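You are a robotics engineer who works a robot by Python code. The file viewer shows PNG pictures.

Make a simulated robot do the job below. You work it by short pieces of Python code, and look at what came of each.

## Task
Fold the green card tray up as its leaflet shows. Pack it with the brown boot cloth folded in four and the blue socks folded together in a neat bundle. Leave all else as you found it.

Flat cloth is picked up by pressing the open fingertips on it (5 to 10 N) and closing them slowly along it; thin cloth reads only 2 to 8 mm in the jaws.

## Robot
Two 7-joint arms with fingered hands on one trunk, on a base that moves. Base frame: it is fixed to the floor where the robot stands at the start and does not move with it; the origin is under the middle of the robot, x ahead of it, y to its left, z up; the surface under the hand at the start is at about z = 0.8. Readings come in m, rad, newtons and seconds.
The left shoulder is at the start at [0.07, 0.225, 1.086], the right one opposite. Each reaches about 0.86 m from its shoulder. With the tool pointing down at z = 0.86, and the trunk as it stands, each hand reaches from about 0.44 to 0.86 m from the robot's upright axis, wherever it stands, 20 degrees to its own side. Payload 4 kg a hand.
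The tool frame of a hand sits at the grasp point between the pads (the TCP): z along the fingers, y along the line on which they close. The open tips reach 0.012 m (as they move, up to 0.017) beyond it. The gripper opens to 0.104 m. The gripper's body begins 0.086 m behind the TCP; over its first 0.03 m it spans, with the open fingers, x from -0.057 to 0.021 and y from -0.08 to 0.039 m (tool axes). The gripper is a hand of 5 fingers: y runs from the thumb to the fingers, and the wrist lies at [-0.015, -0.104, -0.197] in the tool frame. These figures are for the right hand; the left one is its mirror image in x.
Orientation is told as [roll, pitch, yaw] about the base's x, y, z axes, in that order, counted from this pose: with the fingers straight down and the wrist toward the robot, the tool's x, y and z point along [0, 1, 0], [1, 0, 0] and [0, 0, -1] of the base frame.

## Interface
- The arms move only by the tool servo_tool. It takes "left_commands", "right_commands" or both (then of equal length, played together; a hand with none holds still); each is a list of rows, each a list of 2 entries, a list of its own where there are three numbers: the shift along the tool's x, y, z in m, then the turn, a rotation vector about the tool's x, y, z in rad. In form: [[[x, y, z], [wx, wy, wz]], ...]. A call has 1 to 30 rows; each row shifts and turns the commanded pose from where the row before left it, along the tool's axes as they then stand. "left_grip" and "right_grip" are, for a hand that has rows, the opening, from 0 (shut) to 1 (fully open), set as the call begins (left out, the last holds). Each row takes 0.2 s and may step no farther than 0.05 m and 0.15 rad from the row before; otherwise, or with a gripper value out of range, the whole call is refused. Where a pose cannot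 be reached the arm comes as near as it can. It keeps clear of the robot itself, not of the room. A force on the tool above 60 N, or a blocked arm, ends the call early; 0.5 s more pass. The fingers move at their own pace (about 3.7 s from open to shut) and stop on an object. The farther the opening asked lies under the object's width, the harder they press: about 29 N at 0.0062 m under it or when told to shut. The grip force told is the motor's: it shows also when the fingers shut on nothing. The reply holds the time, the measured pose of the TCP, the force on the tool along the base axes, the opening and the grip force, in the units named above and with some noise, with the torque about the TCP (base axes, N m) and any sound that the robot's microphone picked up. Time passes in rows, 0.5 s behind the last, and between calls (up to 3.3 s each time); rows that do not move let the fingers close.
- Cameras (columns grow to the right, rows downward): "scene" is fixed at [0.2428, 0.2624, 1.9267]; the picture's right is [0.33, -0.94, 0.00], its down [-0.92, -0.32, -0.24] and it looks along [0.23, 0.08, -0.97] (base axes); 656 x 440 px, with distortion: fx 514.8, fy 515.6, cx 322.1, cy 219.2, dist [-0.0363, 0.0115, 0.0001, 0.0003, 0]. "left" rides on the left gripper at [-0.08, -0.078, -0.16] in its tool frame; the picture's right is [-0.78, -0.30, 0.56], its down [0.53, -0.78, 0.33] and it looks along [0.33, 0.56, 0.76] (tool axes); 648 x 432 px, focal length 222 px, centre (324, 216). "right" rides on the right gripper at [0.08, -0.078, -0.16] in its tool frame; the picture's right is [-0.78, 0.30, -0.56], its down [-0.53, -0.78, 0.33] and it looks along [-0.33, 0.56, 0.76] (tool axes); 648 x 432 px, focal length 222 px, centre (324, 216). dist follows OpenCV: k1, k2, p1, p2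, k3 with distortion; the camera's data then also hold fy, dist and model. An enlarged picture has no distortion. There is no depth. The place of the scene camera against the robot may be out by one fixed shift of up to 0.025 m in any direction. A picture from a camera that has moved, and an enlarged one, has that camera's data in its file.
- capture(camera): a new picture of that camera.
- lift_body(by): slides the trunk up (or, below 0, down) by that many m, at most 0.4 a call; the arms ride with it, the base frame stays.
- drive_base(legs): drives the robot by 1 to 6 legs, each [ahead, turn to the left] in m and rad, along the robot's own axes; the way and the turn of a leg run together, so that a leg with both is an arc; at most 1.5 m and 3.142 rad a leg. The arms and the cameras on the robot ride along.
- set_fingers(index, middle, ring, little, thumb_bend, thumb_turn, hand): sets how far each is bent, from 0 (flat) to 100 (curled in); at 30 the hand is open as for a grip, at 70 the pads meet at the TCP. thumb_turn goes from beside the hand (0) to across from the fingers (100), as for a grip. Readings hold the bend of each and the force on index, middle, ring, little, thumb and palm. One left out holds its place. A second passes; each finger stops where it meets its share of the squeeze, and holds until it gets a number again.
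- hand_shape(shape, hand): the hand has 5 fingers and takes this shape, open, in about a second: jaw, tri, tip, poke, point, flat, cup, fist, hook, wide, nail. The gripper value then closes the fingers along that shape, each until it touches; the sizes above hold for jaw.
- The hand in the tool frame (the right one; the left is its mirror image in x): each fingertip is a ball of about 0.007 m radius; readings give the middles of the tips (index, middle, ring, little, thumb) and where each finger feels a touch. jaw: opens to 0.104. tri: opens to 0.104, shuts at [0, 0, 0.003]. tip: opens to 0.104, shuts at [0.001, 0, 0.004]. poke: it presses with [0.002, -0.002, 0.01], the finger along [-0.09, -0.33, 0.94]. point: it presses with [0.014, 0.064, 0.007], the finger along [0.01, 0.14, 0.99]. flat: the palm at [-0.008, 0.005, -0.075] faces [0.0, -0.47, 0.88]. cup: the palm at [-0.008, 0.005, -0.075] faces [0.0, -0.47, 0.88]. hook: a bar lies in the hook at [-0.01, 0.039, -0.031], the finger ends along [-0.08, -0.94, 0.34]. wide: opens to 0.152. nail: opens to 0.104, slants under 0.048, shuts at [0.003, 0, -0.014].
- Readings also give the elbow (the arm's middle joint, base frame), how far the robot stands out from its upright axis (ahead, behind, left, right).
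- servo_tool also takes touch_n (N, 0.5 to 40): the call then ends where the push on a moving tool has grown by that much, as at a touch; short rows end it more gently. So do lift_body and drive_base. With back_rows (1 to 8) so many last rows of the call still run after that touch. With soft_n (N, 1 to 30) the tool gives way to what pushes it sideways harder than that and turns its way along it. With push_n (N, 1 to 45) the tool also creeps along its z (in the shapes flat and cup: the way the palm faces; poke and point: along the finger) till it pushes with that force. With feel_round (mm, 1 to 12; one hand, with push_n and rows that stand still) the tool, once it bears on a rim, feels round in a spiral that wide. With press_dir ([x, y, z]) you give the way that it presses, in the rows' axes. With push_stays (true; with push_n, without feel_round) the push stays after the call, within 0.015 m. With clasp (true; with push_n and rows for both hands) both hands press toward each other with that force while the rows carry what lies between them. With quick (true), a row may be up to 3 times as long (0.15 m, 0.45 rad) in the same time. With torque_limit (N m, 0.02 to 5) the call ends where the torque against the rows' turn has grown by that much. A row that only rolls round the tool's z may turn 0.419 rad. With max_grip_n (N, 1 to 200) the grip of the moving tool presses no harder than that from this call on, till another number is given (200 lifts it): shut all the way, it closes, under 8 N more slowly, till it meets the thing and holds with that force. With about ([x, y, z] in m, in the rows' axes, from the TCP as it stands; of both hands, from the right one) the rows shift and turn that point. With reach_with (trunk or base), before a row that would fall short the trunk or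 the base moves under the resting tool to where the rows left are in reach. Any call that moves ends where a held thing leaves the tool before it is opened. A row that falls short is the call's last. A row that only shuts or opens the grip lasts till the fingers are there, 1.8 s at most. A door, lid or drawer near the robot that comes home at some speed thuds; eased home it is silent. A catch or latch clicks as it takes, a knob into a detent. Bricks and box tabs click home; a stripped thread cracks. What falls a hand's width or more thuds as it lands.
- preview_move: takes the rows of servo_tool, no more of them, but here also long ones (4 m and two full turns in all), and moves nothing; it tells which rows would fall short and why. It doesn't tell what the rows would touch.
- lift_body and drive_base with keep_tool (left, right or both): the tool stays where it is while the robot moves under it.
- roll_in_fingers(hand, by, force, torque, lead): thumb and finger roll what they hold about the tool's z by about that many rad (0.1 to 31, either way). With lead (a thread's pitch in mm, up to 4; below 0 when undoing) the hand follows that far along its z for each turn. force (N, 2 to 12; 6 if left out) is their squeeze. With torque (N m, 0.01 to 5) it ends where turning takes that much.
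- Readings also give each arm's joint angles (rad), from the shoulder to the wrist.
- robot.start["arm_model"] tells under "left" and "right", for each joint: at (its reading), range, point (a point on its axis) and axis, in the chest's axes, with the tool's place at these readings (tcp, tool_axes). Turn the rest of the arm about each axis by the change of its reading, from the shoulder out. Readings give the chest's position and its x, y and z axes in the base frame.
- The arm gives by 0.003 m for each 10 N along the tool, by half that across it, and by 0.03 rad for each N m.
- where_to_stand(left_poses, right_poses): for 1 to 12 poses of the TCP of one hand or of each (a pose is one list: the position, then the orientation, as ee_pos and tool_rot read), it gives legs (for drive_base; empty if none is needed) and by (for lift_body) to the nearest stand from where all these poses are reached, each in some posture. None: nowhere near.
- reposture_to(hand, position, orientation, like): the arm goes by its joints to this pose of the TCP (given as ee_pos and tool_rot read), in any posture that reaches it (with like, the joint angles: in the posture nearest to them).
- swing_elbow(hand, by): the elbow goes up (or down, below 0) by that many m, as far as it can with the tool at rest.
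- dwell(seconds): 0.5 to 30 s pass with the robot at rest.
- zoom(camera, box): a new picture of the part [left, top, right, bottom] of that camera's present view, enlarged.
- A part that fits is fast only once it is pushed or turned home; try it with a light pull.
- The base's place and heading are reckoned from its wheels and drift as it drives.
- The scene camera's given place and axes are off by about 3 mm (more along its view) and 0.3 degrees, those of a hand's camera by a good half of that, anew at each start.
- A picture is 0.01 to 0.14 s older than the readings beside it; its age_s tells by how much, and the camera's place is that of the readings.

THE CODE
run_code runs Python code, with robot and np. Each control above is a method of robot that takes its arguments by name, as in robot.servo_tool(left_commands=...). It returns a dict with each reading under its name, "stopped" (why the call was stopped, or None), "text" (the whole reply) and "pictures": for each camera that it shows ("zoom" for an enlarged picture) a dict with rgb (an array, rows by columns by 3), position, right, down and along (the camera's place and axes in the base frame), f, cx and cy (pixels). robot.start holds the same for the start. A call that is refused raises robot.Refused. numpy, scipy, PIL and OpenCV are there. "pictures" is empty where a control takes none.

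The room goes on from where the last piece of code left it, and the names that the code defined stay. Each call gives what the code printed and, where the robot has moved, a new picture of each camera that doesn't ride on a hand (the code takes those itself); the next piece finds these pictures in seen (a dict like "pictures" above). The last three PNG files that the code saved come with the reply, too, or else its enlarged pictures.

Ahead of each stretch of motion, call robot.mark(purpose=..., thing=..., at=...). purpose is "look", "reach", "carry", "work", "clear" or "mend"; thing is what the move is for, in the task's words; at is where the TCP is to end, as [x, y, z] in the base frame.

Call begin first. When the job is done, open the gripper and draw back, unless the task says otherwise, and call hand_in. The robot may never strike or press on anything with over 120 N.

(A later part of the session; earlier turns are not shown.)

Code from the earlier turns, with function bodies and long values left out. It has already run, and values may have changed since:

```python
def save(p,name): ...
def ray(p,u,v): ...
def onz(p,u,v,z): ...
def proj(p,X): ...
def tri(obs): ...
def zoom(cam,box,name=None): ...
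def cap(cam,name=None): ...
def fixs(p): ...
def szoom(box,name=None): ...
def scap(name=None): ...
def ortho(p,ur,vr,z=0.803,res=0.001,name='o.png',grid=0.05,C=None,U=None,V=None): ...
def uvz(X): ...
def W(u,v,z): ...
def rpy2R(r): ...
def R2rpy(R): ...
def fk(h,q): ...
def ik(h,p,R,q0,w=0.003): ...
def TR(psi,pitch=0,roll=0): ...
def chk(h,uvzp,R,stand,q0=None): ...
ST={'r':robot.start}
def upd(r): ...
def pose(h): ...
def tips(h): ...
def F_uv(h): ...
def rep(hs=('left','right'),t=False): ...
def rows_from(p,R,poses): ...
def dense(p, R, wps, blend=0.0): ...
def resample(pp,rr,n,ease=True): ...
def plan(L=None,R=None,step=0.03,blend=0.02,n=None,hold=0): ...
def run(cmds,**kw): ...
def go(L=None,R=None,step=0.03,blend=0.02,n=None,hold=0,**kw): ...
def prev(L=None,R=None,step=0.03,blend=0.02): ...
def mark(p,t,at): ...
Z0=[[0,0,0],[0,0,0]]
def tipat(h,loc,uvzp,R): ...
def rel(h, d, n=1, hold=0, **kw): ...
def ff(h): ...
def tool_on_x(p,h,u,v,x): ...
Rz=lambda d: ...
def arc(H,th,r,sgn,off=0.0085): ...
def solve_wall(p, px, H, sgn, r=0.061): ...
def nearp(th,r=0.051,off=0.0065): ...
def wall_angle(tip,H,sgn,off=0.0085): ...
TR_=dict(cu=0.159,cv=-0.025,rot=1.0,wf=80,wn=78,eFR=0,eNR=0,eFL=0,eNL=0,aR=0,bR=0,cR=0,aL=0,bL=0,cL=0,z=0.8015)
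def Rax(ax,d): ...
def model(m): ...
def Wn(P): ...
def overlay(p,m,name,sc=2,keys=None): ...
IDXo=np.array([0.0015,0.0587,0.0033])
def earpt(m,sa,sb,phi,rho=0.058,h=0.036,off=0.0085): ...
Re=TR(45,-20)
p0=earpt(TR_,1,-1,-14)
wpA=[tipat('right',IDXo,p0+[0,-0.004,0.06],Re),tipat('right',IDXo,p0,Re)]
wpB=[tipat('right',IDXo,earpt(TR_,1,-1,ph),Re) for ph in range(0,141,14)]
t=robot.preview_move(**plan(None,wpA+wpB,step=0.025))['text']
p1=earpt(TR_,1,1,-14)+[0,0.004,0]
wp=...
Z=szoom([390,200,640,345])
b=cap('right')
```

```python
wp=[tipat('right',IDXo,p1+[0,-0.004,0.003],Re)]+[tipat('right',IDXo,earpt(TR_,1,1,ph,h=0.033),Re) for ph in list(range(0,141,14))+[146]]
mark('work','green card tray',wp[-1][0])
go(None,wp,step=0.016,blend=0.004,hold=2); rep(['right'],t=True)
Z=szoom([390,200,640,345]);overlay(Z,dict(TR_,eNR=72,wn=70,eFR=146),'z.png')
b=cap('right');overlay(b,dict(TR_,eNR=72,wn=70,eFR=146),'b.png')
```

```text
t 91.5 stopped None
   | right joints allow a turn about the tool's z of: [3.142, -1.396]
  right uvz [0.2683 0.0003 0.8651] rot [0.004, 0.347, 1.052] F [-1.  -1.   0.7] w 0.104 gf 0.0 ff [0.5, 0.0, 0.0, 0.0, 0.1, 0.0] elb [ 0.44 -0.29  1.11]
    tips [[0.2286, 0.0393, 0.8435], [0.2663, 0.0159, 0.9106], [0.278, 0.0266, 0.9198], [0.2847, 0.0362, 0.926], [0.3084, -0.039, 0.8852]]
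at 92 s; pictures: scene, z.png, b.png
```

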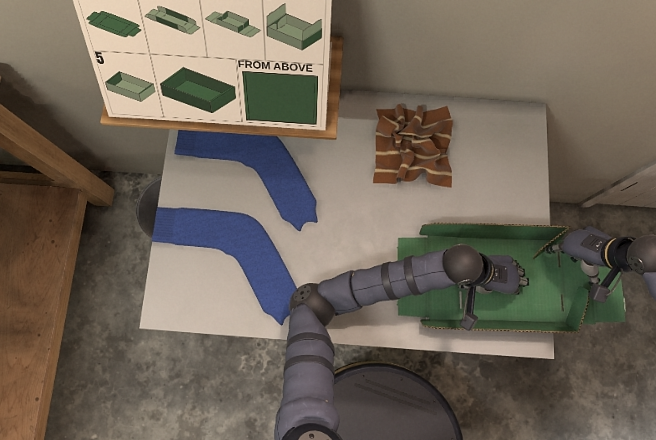

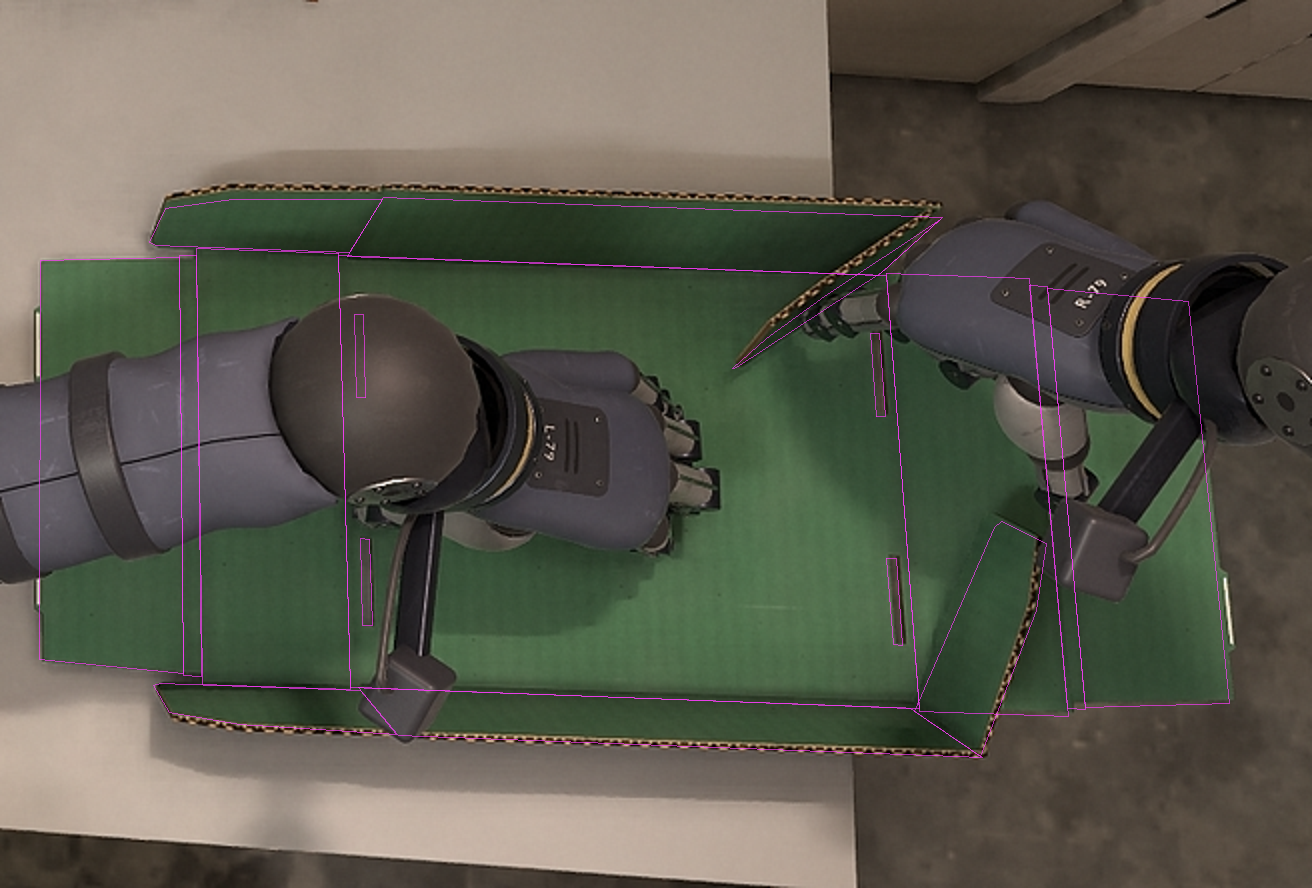

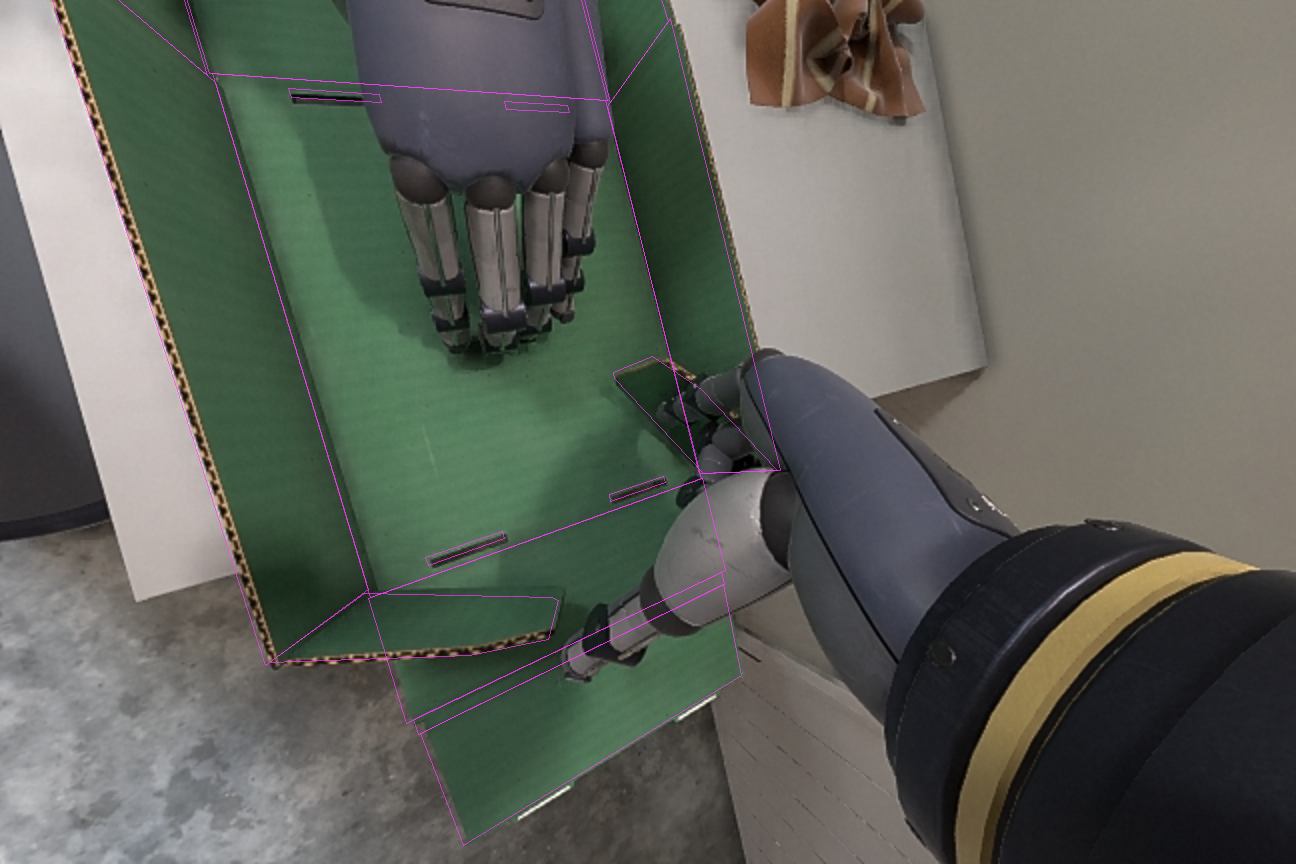

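```python
TR_.update(eNR=72,wn=70,wf=72,eFR=81)
wp=[tipat('right',IDXo,earpt(TR_,1,1,ph,h=h),Re) for ph,h in ((128,0.032),(108,0.031),(88,0.030),(68,0.032))]+[tipat('right',IDXo,(0.315,0.02,0.895),Re)]
mark('clear','green card tray',wp[-1][0])
go(None,wp,step=0.02,blend=0.006)
TR_L=TR(-45,-20)
IDXl=np.array([-0.0015,0.0587,0.0033])
pl0=earpt(TR_,-1,-1,-14)+[0,-0.008,0]
pL,RL=pose('left')
Lw=[(pL+np.array([0,0,0.075]),RL),tipat('left',IDXl,pl0+[0,0,0.06],TR_L)]
Rw=[(W(0.30,-0.02,0.91),TR(75,-5)),(W(0.215,-0.023,0.895),TR(92,0.3))]
c=plan(Lw,Rw,step=0.025);t=robot.preview_move(**c)['text'];print(t)
if 'every row' in t:
    mark('reach','green card tray',Rw[-1][0])
    run(c); upd(robot.hand_shape(shape='tip',hand='left')); rep(t=True); print(ST['r']['left_fingertips'])
    Z=szoom([390,200,640,345]);overlay(Z,TR_,'z.png')
    b=cap('left');overlay(b,TR_,'b.png')
    b=cap('right');overlay(b,TR_,'c.png')
```

```text
every row is in reach
left fingertips at the last pose, as now bent (base frame): [[0.337, 0.041, 0.877], [0.346, 0.055, 0.875], [0.356, 0.068, 0.879], [0.367, 0.08, 0.898], [0.245, 0.099, 0.92]]
right fingertips at the last pose, as now bent (base frame): [[0.516, -0.075, 0.894], [0.543, -0.132, 0.943], [0.559, -0.13, 0.951], [0.57, -0.127, 0.958], [0.551, -0.187, 0.895]]
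t 99.2 stopped None
  left uvz [-0.0438 -0.2002  0.8995] rot [-0.005, 0.356, -0.518] F [-0.3  1.5  2.1] w 0.09 gf 0.1 ff [0.0, 0.1, 0.1, 0.0, 0.0, 0.0] elb [-0.32 -0.07  1.  ]
    tips [[-0.0044, -0.1621, 0.8771], [-0.0411, -0.1846, 0.9427], [-0.0547, -0.1751, 0.9492], [-0.0633, -0.1659, 0.9527], [-0.0826, -0.2398, 0.9183]]
  right uvz [ 0.2148 -0.0223  0.8955] rot [0.003, -0.009, 1.871] F [-0.8 -1.2 -0.7] w 0.0976 gf 0.1 ff [0.0, 0.1, 0.0, 0.0, 0.0, 0.1] elb [ 0.44 -0.29  1.09]
    tips [[0.157, -0.0244, 0.8943], [0.2187, -0.0126, 0.9425], [0.222, 0.0034, 0.9509], [0.2219, 0.0149, 0.9574], [0.2743, -0.0197, 0.8948]]
[[-0.001, 0.0591, 0.0019], [0.0089, -0.0029, -0.0451], [0.0252, -0.0078, -0.0502], [0.0378, -0.0087, -0.0537], [-0.0004, -0.0585, 0.0017]]
at 100 s; pictures: scene, z.png, b.png, c.png
```

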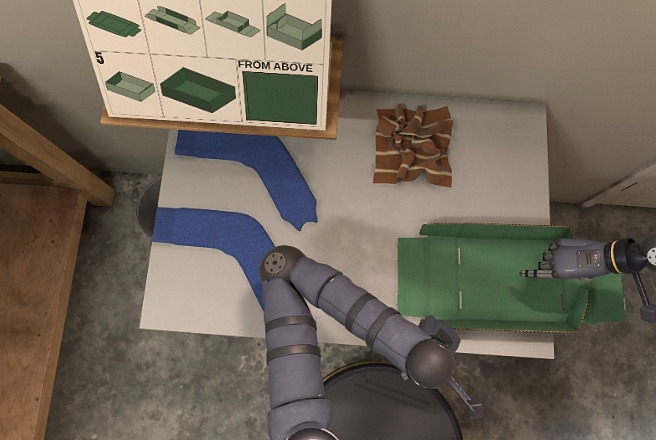

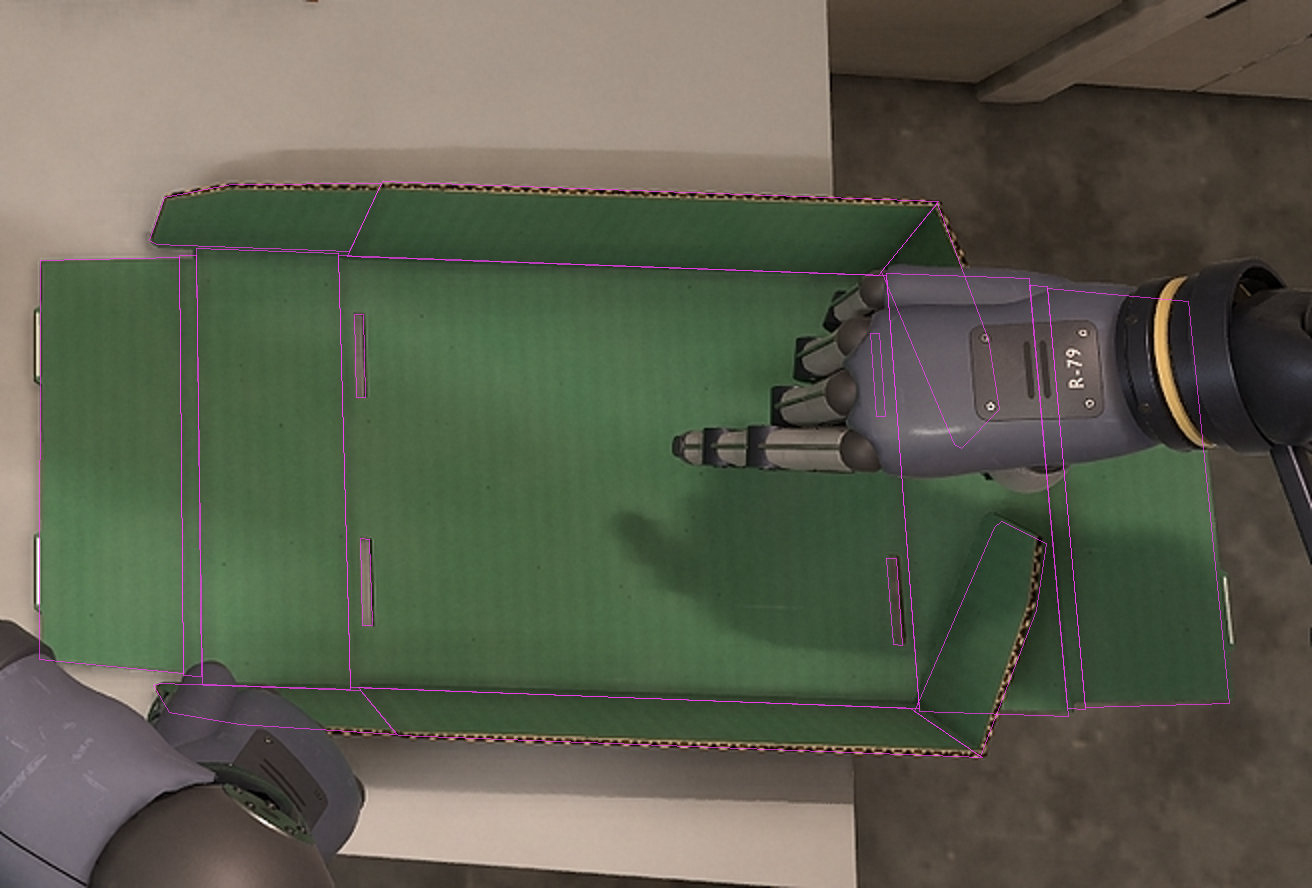

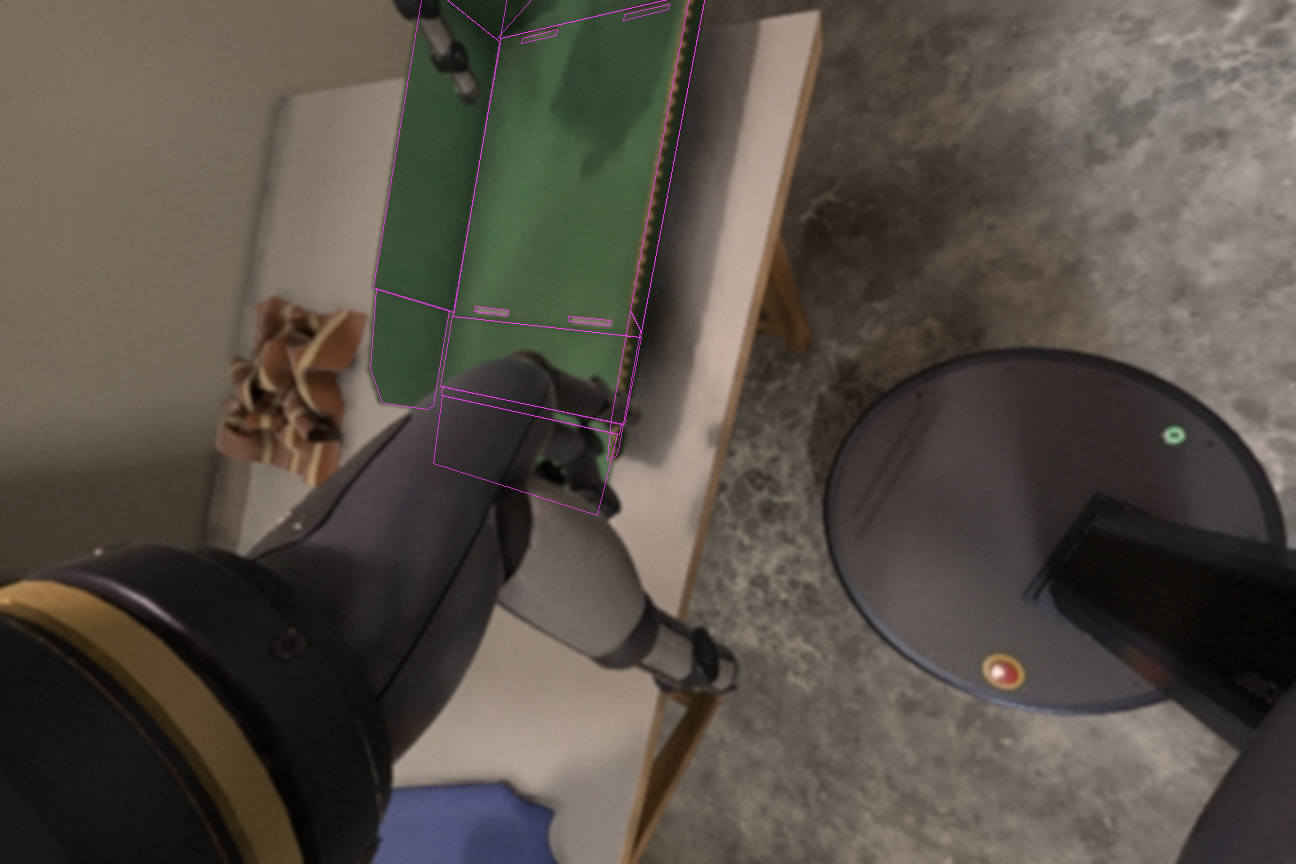

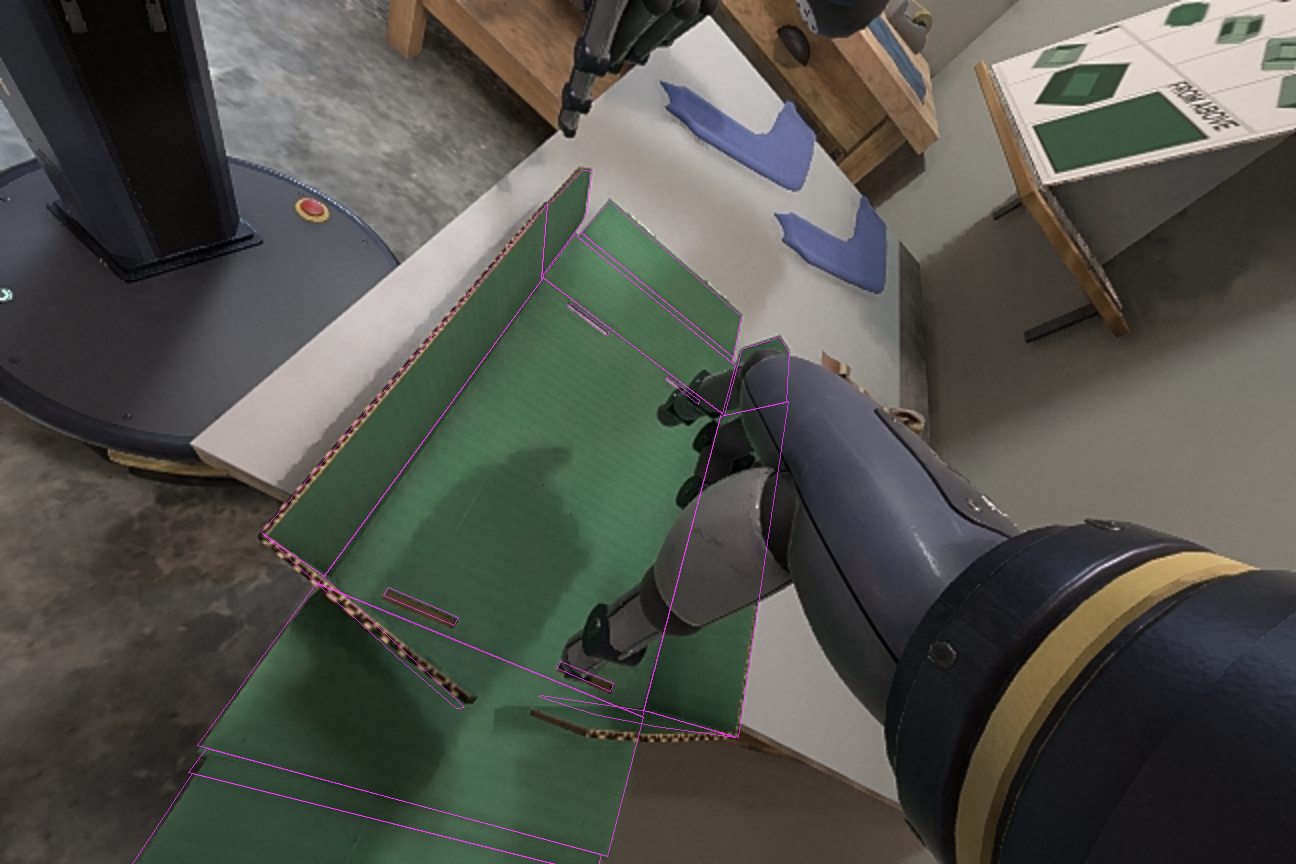

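```python
TR_.update(eNR=73,eFR=76)
a=zoom('right',[480,0,648,112],'a.png')
mark('work','green card tray',W(0.208,-0.0235,0.813))
go(None,[(W(0.208,-0.0235,0.87),TR(92,0.3)),(W(0.208,-0.0235,0.8155),TR(92,0.3))],step=0.018,blend=0.005)
upd(robot.servo_tool(right_commands=[Z0]*3,push_n=11,push_stays=True)); rep(['right'],t=True);print(ST['r']['right_touch'])
IDXl=np.array([-0.001,0.059,0.002])
ReL=TR(-45,-20)
def earsweep(h,loc,m,sa,sb,R,phmax=146,hh=0.026):
    p0=earpt(m,sa,sb,-14,h=hh)+[0,sb*(0.009 if sb<0 else 0.002),0]
    return [tipat(h,loc,p0,R)]+[tipat(h,loc,earpt(m,sa,sb,ph,h=hh+0.004*(1-ph/phmax)),R) for ph in list(range(0,phmax-5,14))+[phmax]]
wp=earsweep('left',IDXl,TR_,-1,-1,ReL,phmax=152)
c=plan(wp,None,step=0.016,blend=0.004,hold=2);print(len(c['left_commands']),robot.preview_move(**c)['text'])
print([np.round(uvz(w[0]+w[1]@IDXl),3).tolist() for w in wp])
```

```text
t 105.3 stopped None
   | right joints allow a turn about the tool's z of: [3.665, -2.094]
  right uvz [ 0.2082 -0.0237  0.8103] rot [-0.005, 0.0, 1.871] F [0.6 0.4 4.8] w 0.0986 gf 0.1 ff [2.1, 0.1, 0.0, 0.0, 2.1, 0.1] elb [ 0.44 -0.29  1.05]
    tips [[0.1489, -0.0254, 0.8082], [0.2117, -0.0144, 0.8574], [0.2149, 0.0015, 0.8659], [0.2147, 0.013, 0.8726], [0.2677, -0.0211, 0.8101]]
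[[-0.0002, 0.0577, 0.0082], None, None, None, [-0.0001, -0.0598, 0.0081]]
19 every row is in reach
left fingertips at the last pose, as now bent (base frame): [[0.432, -0.034, 0.838], [0.401, -0.005, 0.905], [0.408, 0.01, 0.914], [0.415, 0.019, 0.921], [0.337, 0.022, 0.879]]
[[-0.005, -0.161, 0.818], [-0.009, -0.14, 0.827], [-0.01, -0.127, 0.831], [-0.007, -0.113, 0.836], [-0.001, -0.101, 0.84], [0.008, -0.09, 0.843], [0.02, -0.082, 0.846], [0.033, -0.077, 0.847], [0.047, -0.074, 0.847], [0.061, -0.075, 0.846], [0.074, -0.08, 0.844], [0.086, -0.087, 0.841], [0.095, -0.095, 0.838]]
at 105 s; pictures: scene, a.png
```

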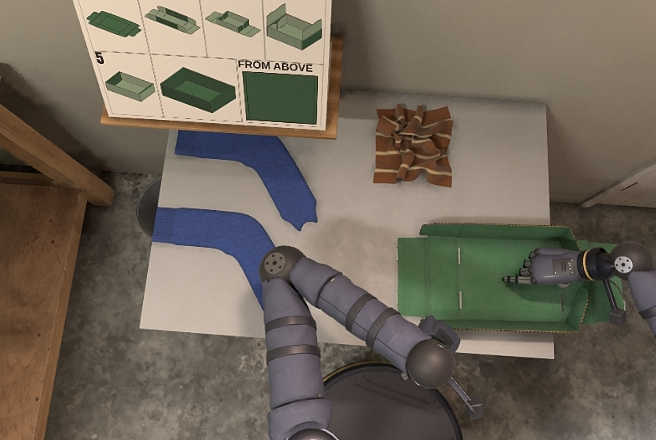

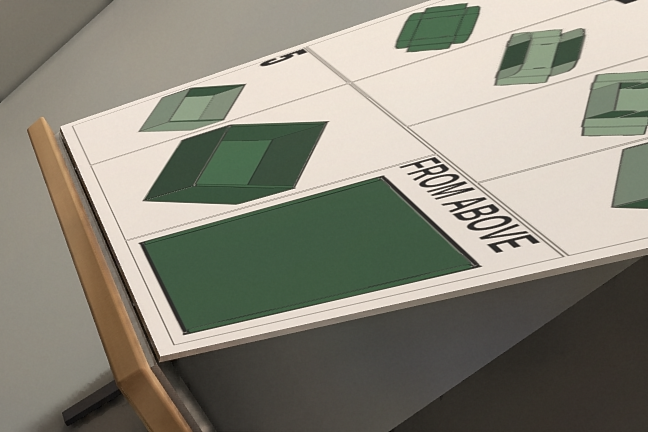

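```python
mark('work','green card tray',wp[-1][0])
run(c); rep(t=False)
Z=szoom([390,200,640,345]);overlay(Z,dict(TR_,eNL=148),'z.png')
pf=earpt(TR_,-1,1,-14,h=0.026)+[0,0.002,0]
wp=[tipat('left',IDXl,earpt(TR_,-1,-1,ph,h=h),ReL) for ph,h in ((132,0.025),(110,0.024),(88,0.023),(66,0.026))]+[tipat('left',IDXl,(0.005,-0.06,0.895),ReL),tipat('left',IDXl,(pf[0],pf[1],0.885),ReL)]
c=plan(wp,None,step=0.021,blend=0.007);t=robot.preview_move(**c)['text'];print(t)
if 'every row' in t and not ST['r']['stopped']:
    mark('reach','green card tray',wp[-1][0])
    run(c); rep()
    b=cap('right');overlay(b,dict(TR_,eNL=82),'c.png')
    b=cap('left');overlay(b,dict(TR_,eNL=82),'b.png')
```

```text
t 110.6 stopped None
   | left joints allow a turn about the tool's z of: [3.665, -2.269]
  left uvz [ 0.0558 -0.1329  0.86  ] rot [0.005, 0.351, -0.515] F [0.1 1.4 3.5] w 0.0965 gf 0.1 ff [0.4, 0.0, 0.0, 0.0, 0.1, 0.0] elb [-0.26 -0.06  1.01]
  right uvz [ 0.2055 -0.0237  0.8111] rot [-0.007, -0.007, 1.871] F [-2.1 -0.7 11.1] w 0.0878 gf 0.1 ff [7.0, 0.0, 0.0, 0.0, 3.7, 0.0] elb [ 0.44 -0.29  1.05]
every row is in reach
left fingertips at the last pose, as now bent (base frame): [[0.584, 0.119, 0.885], [0.554, 0.149, 0.952], [0.561, 0.163, 0.961], [0.568, 0.172, 0.967], [0.49, 0.175, 0.926]]
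t 114.8 stopped None
   | left joints allow a turn about the tool's z of: [1.745, -2.443]
  left uvz [-0.0514  0.0546  0.9066] rot [-0.002, 0.347, -0.524] F [0.1 0.2 1.1] w 0.0965 gf 0.1 ff [0.0, 0.0, 0.0, 0.0, 0.0, 0.0] elb [-0.36 -0.07  1.04]
  right uvz [ 0.2056 -0.0233  0.8112] rot [-0.007, -0.009, 1.871] F [-1.8 -0.  11.3] w 0.0871 gf 0.0 ff [6.8, 0.0, 0.1, 0.1, 4.1, 0.1] elb [ 0.44 -0.29  1.05]
at 115 s; pictures: scene, z.png, c.png, b.png
```

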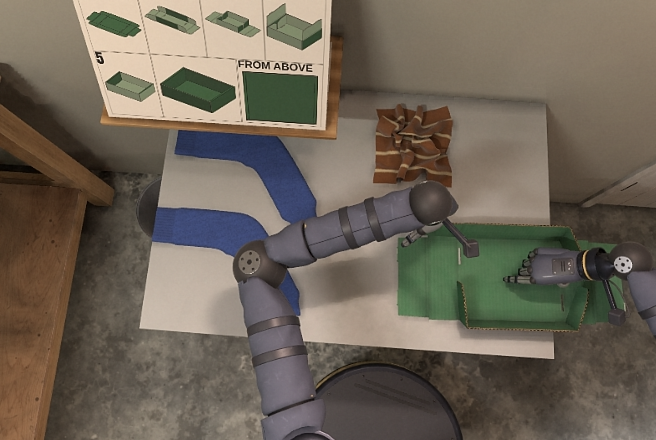

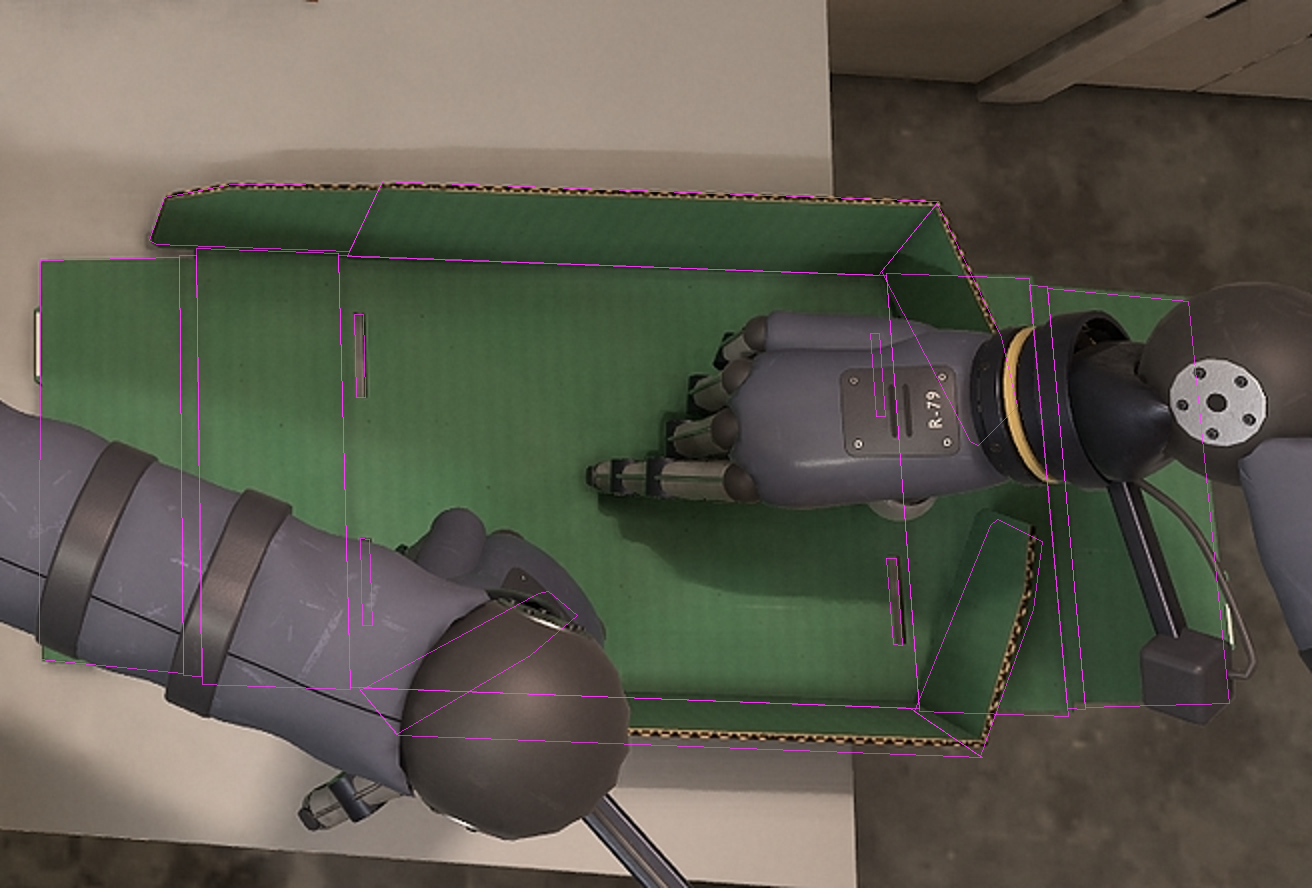

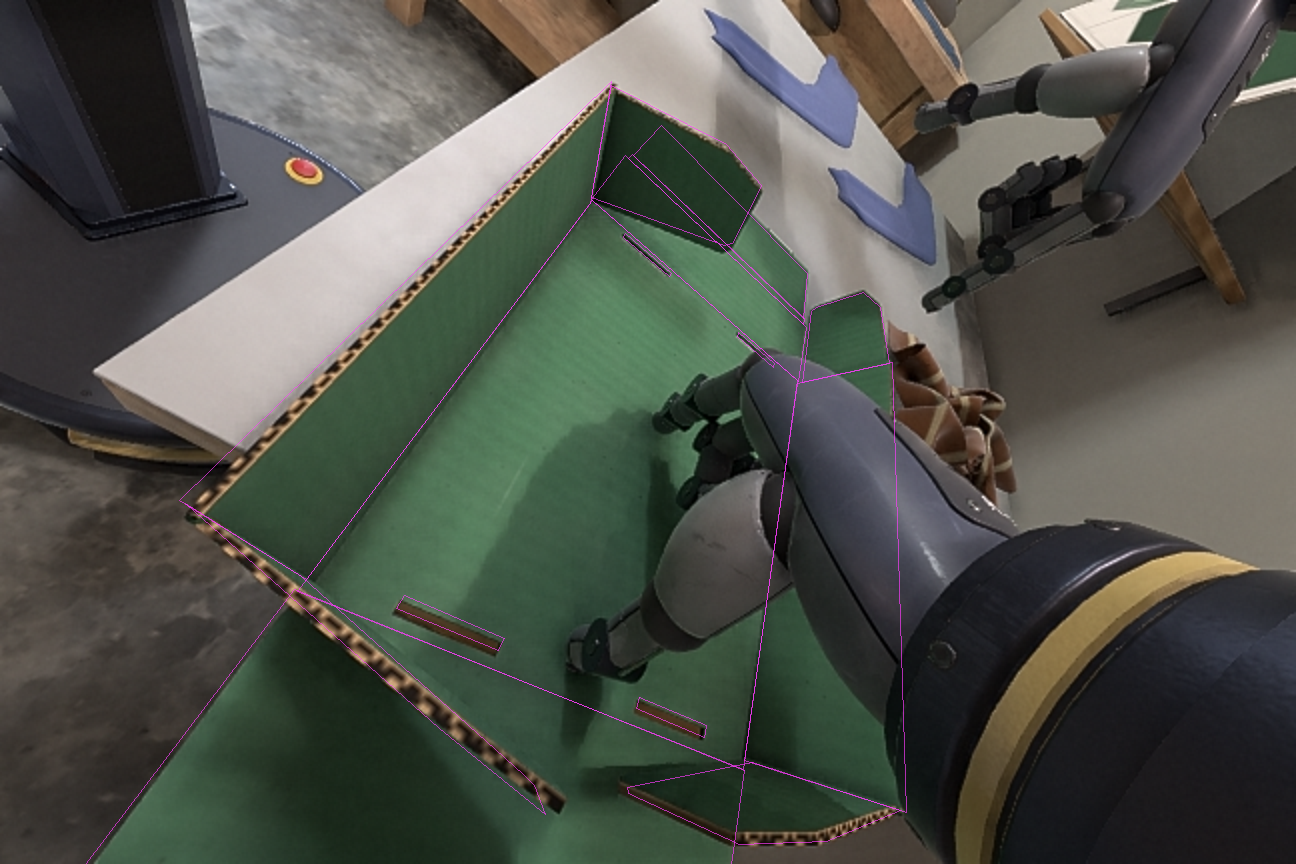

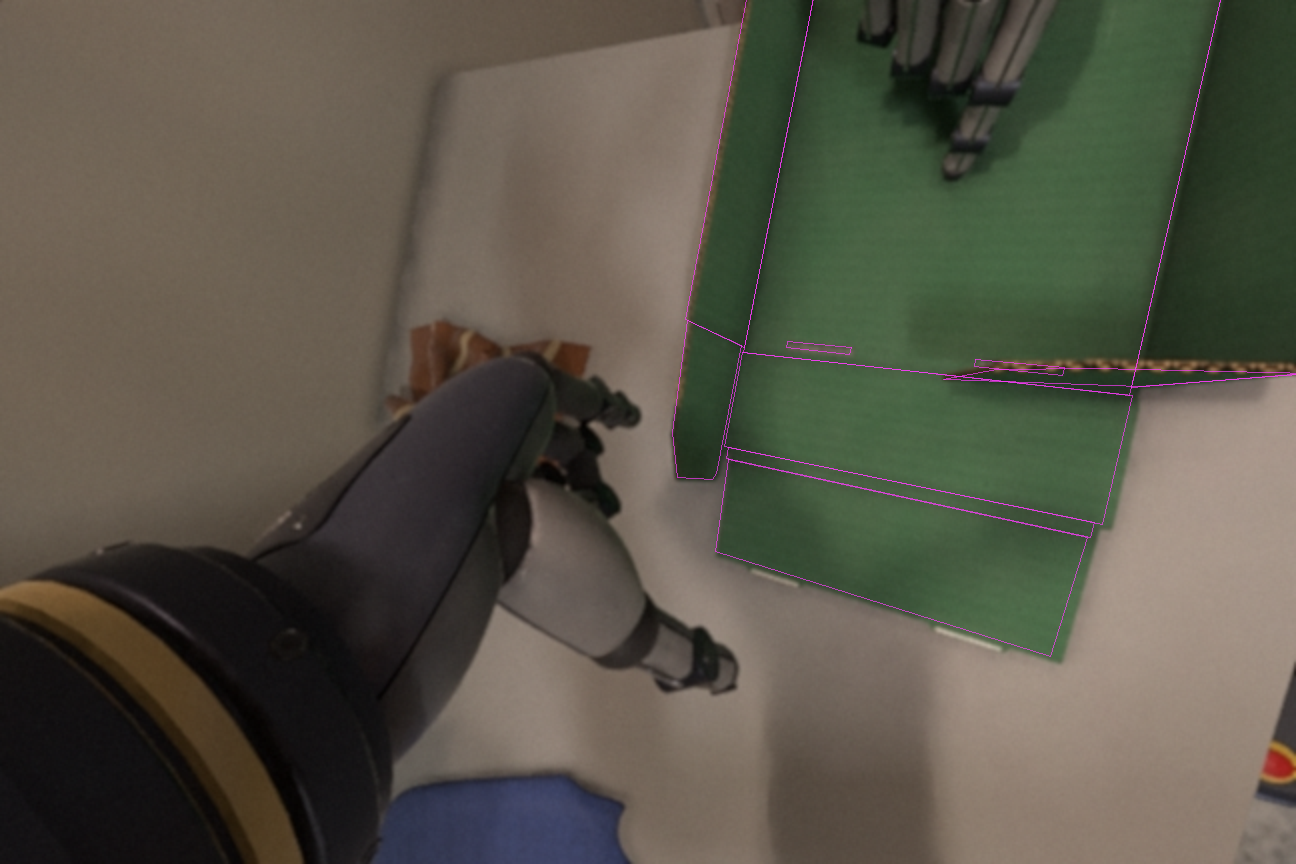

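```python
TR_.update(eNL=84,wn=74)
wp=earsweep('left',IDXl,TR_,-1,1,ReL,phmax=148)
wp[0]=tipat('left',IDXl,(pf[0],pf[1],0.824),ReL)
c=plan(wp,None,step=0.016,blend=0.004,hold=3);t=robot.preview_move(**c)['text'];print(t)
if 'every row' in t:
    mark('work','green card tray',wp[-1][0])
    run(c); rep()
    b=cap('right');overlay(b,dict(TR_,eFL=148),'c.png')
```

```text
every row is in reach
left fingertips at the last pose, as now bent (base frame): [[0.557, 0.009, 0.838], [0.527, 0.037, 0.905], [0.534, 0.052, 0.914], [0.541, 0.061, 0.921], [0.462, 0.064, 0.88]]
t 121.8 stopped None
   | left joints allow a turn about the tool's z of: [1.92, -2.269]
  left uvz [ 0.0485 -0.0006  0.8601] rot [-0.002, 0.347, -0.524] F [-0.8  0.1  1.1] w 0.0886 gf 0.0 ff [0.5, 0.0, 0.0, 0.1, 0.0, 0.0] elb [-0.28 -0.06  1.02]
  right uvz [ 0.2057 -0.0233  0.8114] rot [-0.007, -0.007, 1.873] F [-1.8 -0.  10.9] w 0.0864 gf 0.0 ff [6.0, 0.0, 0.1, 0.2, 4.3, 0.1] elb [ 0.44 -0.29  1.05]
at 122 s; pictures: scene, c.png
```

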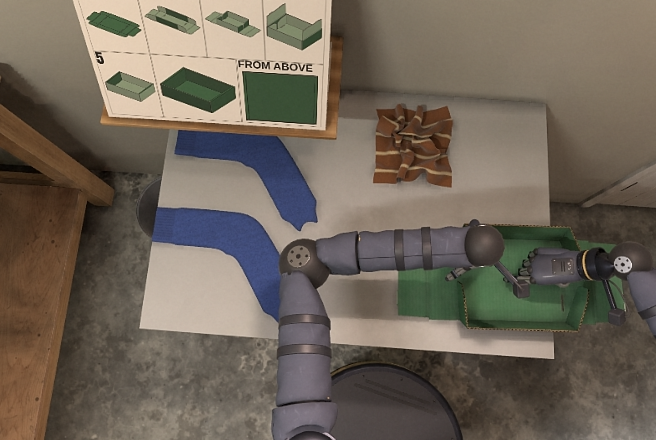

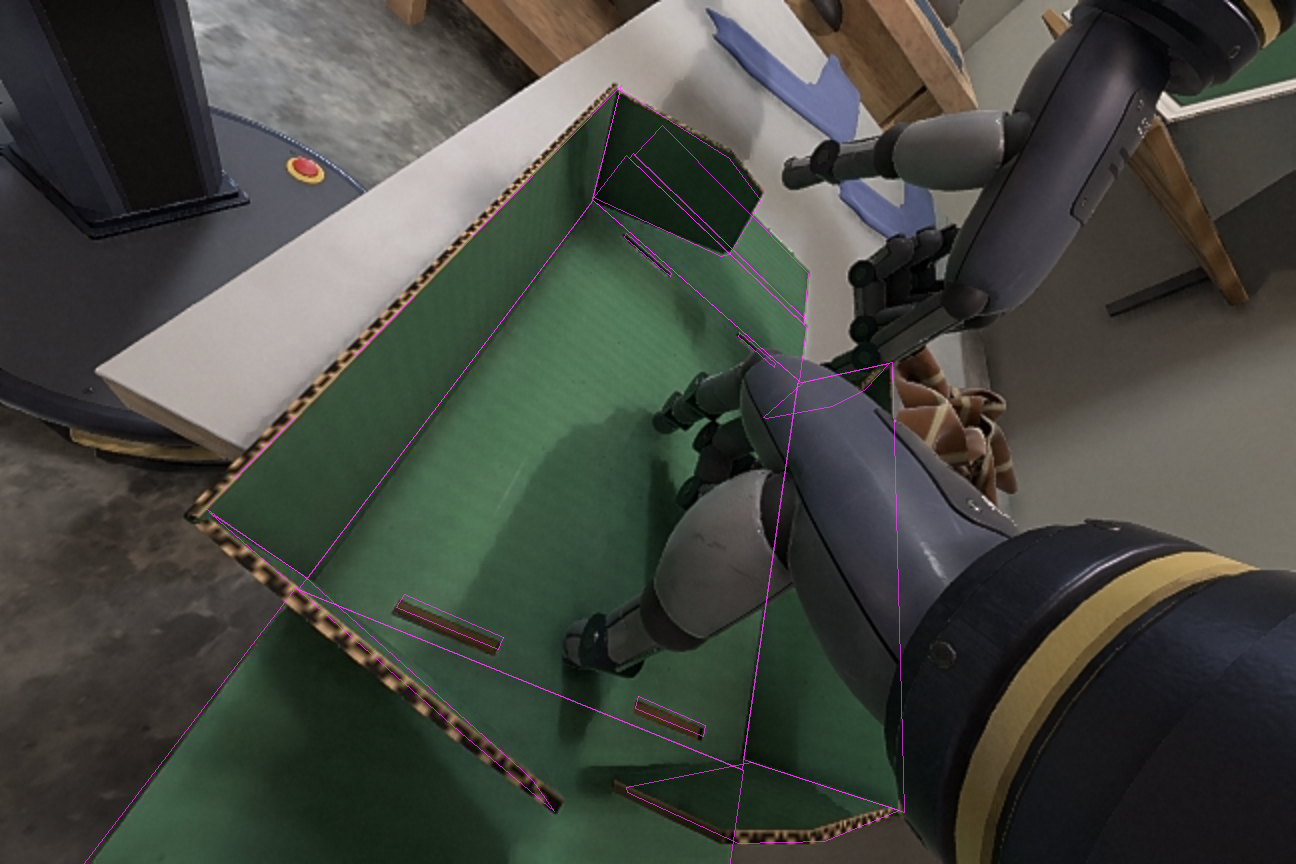

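```python
PSL=-90+TR_['rot']
def endpt(m,sa,s,z,b=0.0):
    # s inward from the end hinge, z above the card's mid-plane
    return np.array([sa*(0.118-s),b,z])@Rax([0,0,1],m['rot']).T+[m['cu'],m['cv'],m['z']]
FT=np.array([0.011,0.034,0.004])
wp=[tipat('left',IDXl,earpt(TR_,-1,1,ph,h=h),ReL) for ph,h in ((130,0.025),(110,0.024),(88,0.023),(66,0.026))]+[tipat('left',IDXl,(-0.02,0.0,0.875),ReL),tipat('left',FT,endpt(TR_,-1,-0.15,0.085),TR(PSL,15))]
c=plan(wp,None,step=0.021,blend=0.007);t=robot.preview_move(**c)['text'];print(t)
if 'every row' in t:
    mark('reach','green card tray',wp[-1][0])
    run(c); upd(robot.hand_shape(shape='jaw',hand='left'))
    go([tipat('left',FT,endpt(TR_,-1,-0.155,0.052),TR(PSL,33))],None,n=7,hold=2,left_grip=0.52); rep(t=True);print(ST['r']['left_fingertips'],ST['r']['left_joint angles'])
    Z=szoom([340,200,640,345]);overlay(Z,dict(TR_,eFL=80),'z.png')
    b=zoom('right',[280,20,500,200]);overlay(b,dict(TR_,eFL=80),'c.png')
```

```text
every row is in reach
left fingertips at the last pose, as now bent (base frame): [[0.431, 0.161, 0.89], [0.421, 0.224, 0.927], [0.435, 0.234, 0.934], [0.444, 0.24, 0.94], [0.4, 0.261, 0.866]]
t 131.6 stopped None
   | left joints allow a turn about the tool's z of: [2.618, -0.524]
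  left uvz [-0.1429 -0.0452  0.8381] rot [0.005, -0.576, -1.276] F [ 1.   0.7 -0.2] w 0.0536 gf 0.0 ff [0.0, 0.0, 0.0, 0.0, 0.0, 0.0] elb [-0.55 -0.25  1.03]
    tips [[-0.1124, -0.0507, 0.853], [-0.1126, -0.0337, 0.8527], [-0.1142, -0.0174, 0.8582], [-0.1192, -0.0016, 0.8689], [-0.1697, -0.0466, 0.8172]]
  right uvz [ 0.2057 -0.0234  0.8116] rot [-0.007, -0.009, 1.873] F [-1.6 -0.4 11.3] w 0.0878 gf 0.0 ff [7.1, 0.0, 0.1, 0.0, 3.7, 0.0] elb [ 0.44 -0.29  1.05]
    tips [[0.153, -0.0256, 0.8089], [0.2096, -0.0142, 0.8587], [0.2129, 0.0017, 0.8672], [0.2127, 0.0131, 0.8739], [0.2613, -0.0236, 0.8101]]
[[-0.0064, 0.0335, 0.004], [0.0106, 0.0336, 0.0045], [0.027, 0.0357, -0.0007], [0.043, 0.0378, -0.012], [-0.0006, -0.0339, 0.0029]] [0.496, 1.398, -0.864, 2.005, 2.602, -0.663, -1.546]
at 132 s; pictures: scene, z.png, c.png
```

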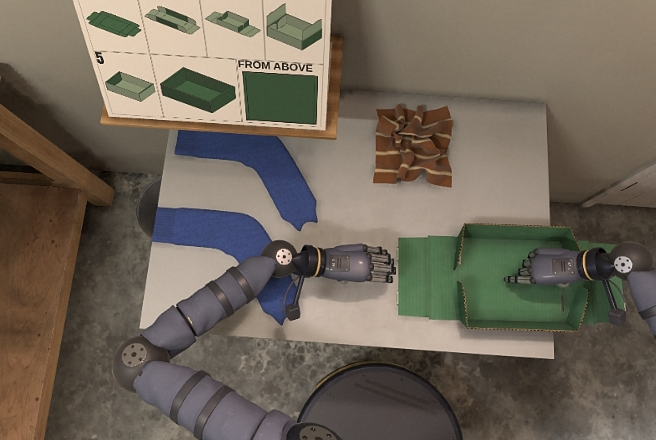

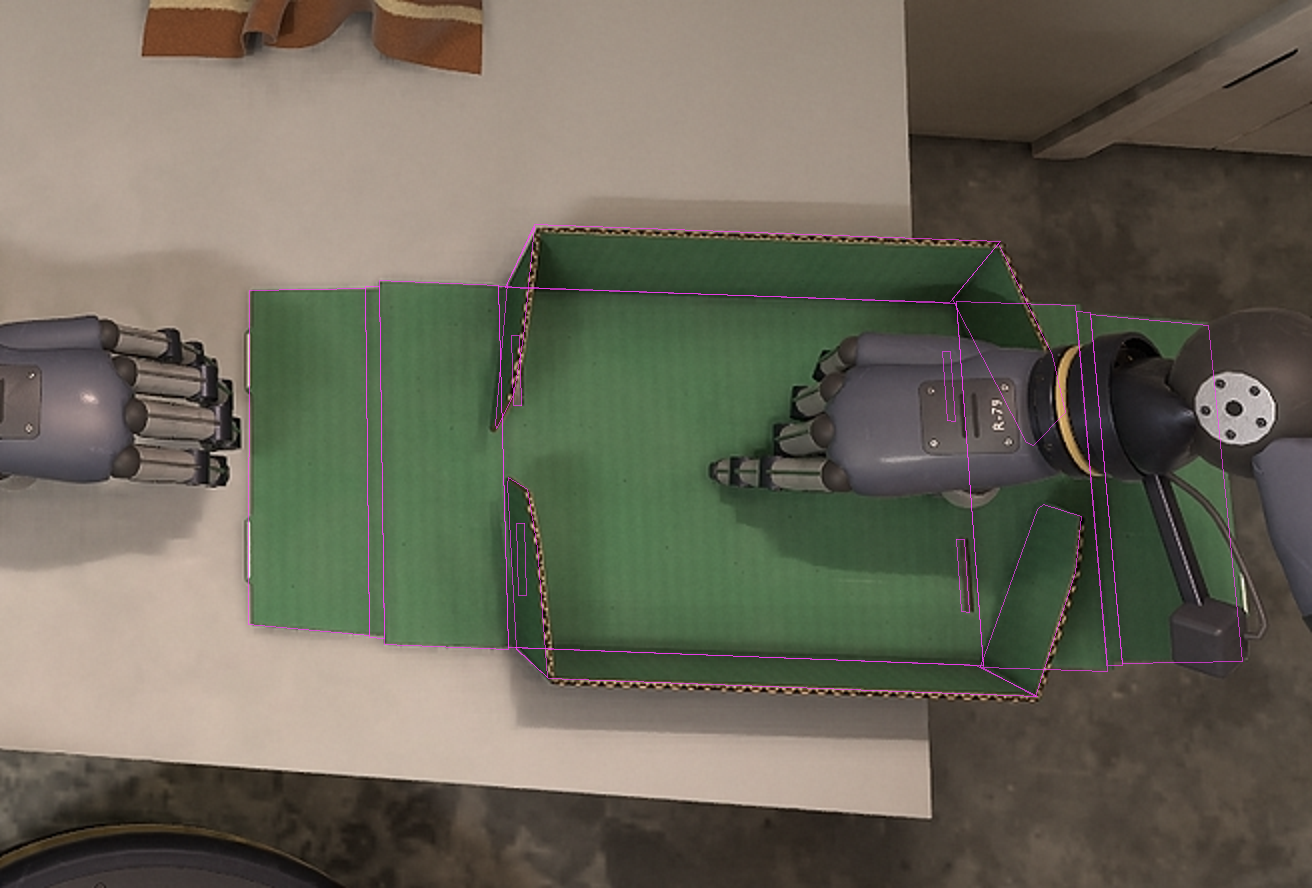

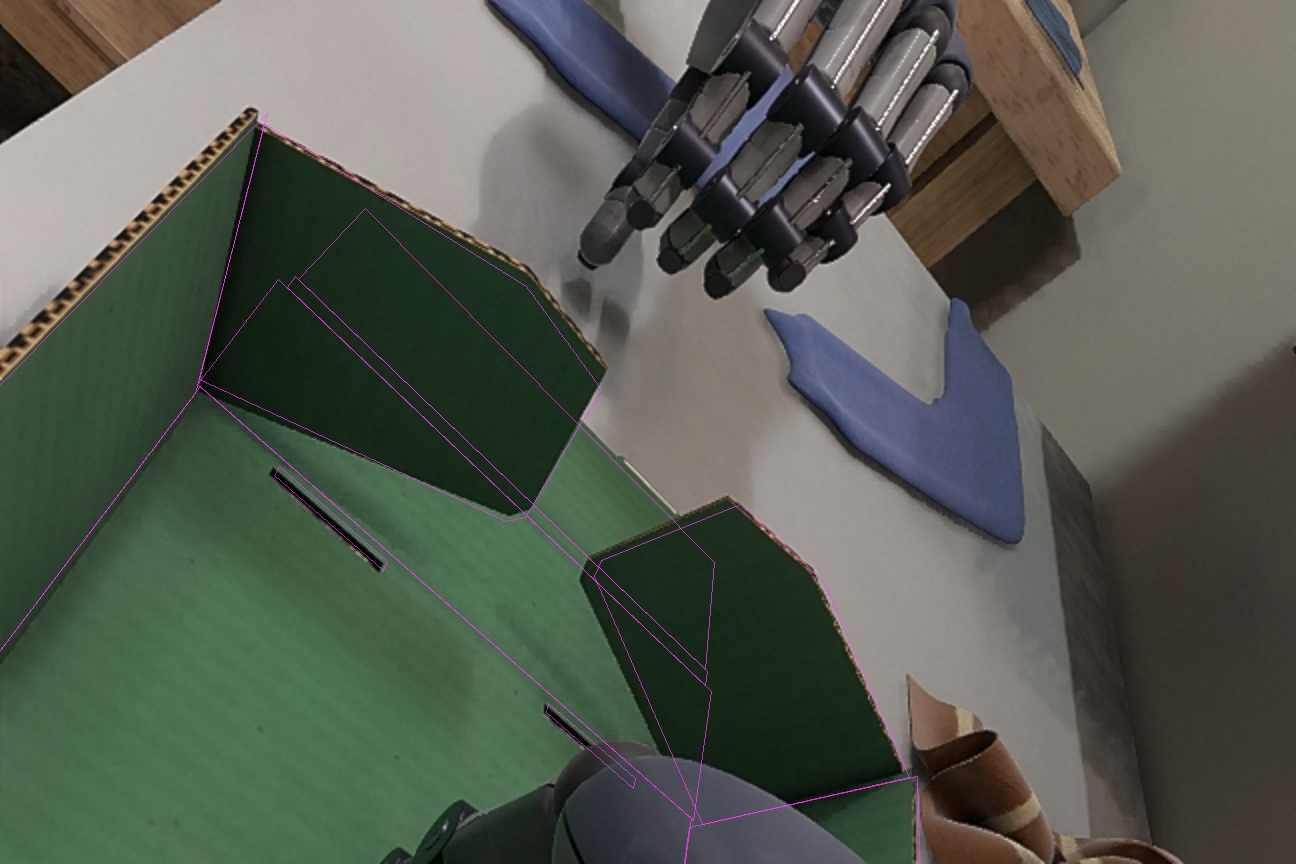

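```python
TR_.update(eFL=79)
print(ST['r']['right_touch'],ST['r']['right_fingertips'])
mark('work','green card tray',pose('right')[0]+[0,0,0.011])
ab=[0,-0.0478,0.011]
upd(robot.servo_tool(right_commands=[[[0,0,0],[-0.025,0,0]]]*9+[Z0]*2,about=ab,push_n=15,push_stays=True)); rep(t=True)
b=cap('left','b.png'); Z=szoom([340,200,640,345],'z.png')
```

```text
[[0.0013, 0.0556, 0.0087], None, None, None, [0.0036, -0.0611, 0.0077]] [[0.0003, 0.0527, 0.0032], [-0.0094, -0.0038, -0.0471], [-0.0252, -0.0076, -0.0555], [-0.0367, -0.0078, -0.0621], [0.0022, -0.0556, 0.001]]
t 134.8 stopped None
   | right joints allow a turn about the tool's z of: [1.047, -1.92]
  left uvz [-0.1433 -0.0458  0.8383] rot [0.007, -0.576, -1.278] F [ 0.8  0.1 -0.8] w 0.0536 gf 0.0 ff [0.0, 0.0, 0.0, 0.0, 0.1, 0.1] elb [-0.55 -0.25  1.03]
    tips [[-0.1128, -0.0514, 0.8532], [-0.113, -0.0344, 0.8529], [-0.1146, -0.018, 0.8585], [-0.1195, -0.0023, 0.8692], [-0.1701, -0.0472, 0.8174]]
  right uvz [ 0.2104 -0.0229  0.8211] rot [-0.012, -0.208, 1.871] F [ 0.3  0.  17.3] w 0.0853 gf 0.1 ff [1.4, 0.1, 0.0, 0.0, 15.9, 0.1] elb [ 0.44 -0.3   1.03]
    tips [[0.1629, -0.0255, 0.8267], [0.2235, -0.0136, 0.8665], [0.2285, 0.0023, 0.8741], [0.2296, 0.0137, 0.8807], [0.266, -0.0243, 0.8093]]
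at 135 s; pictures: scene, b.png, z.png
```

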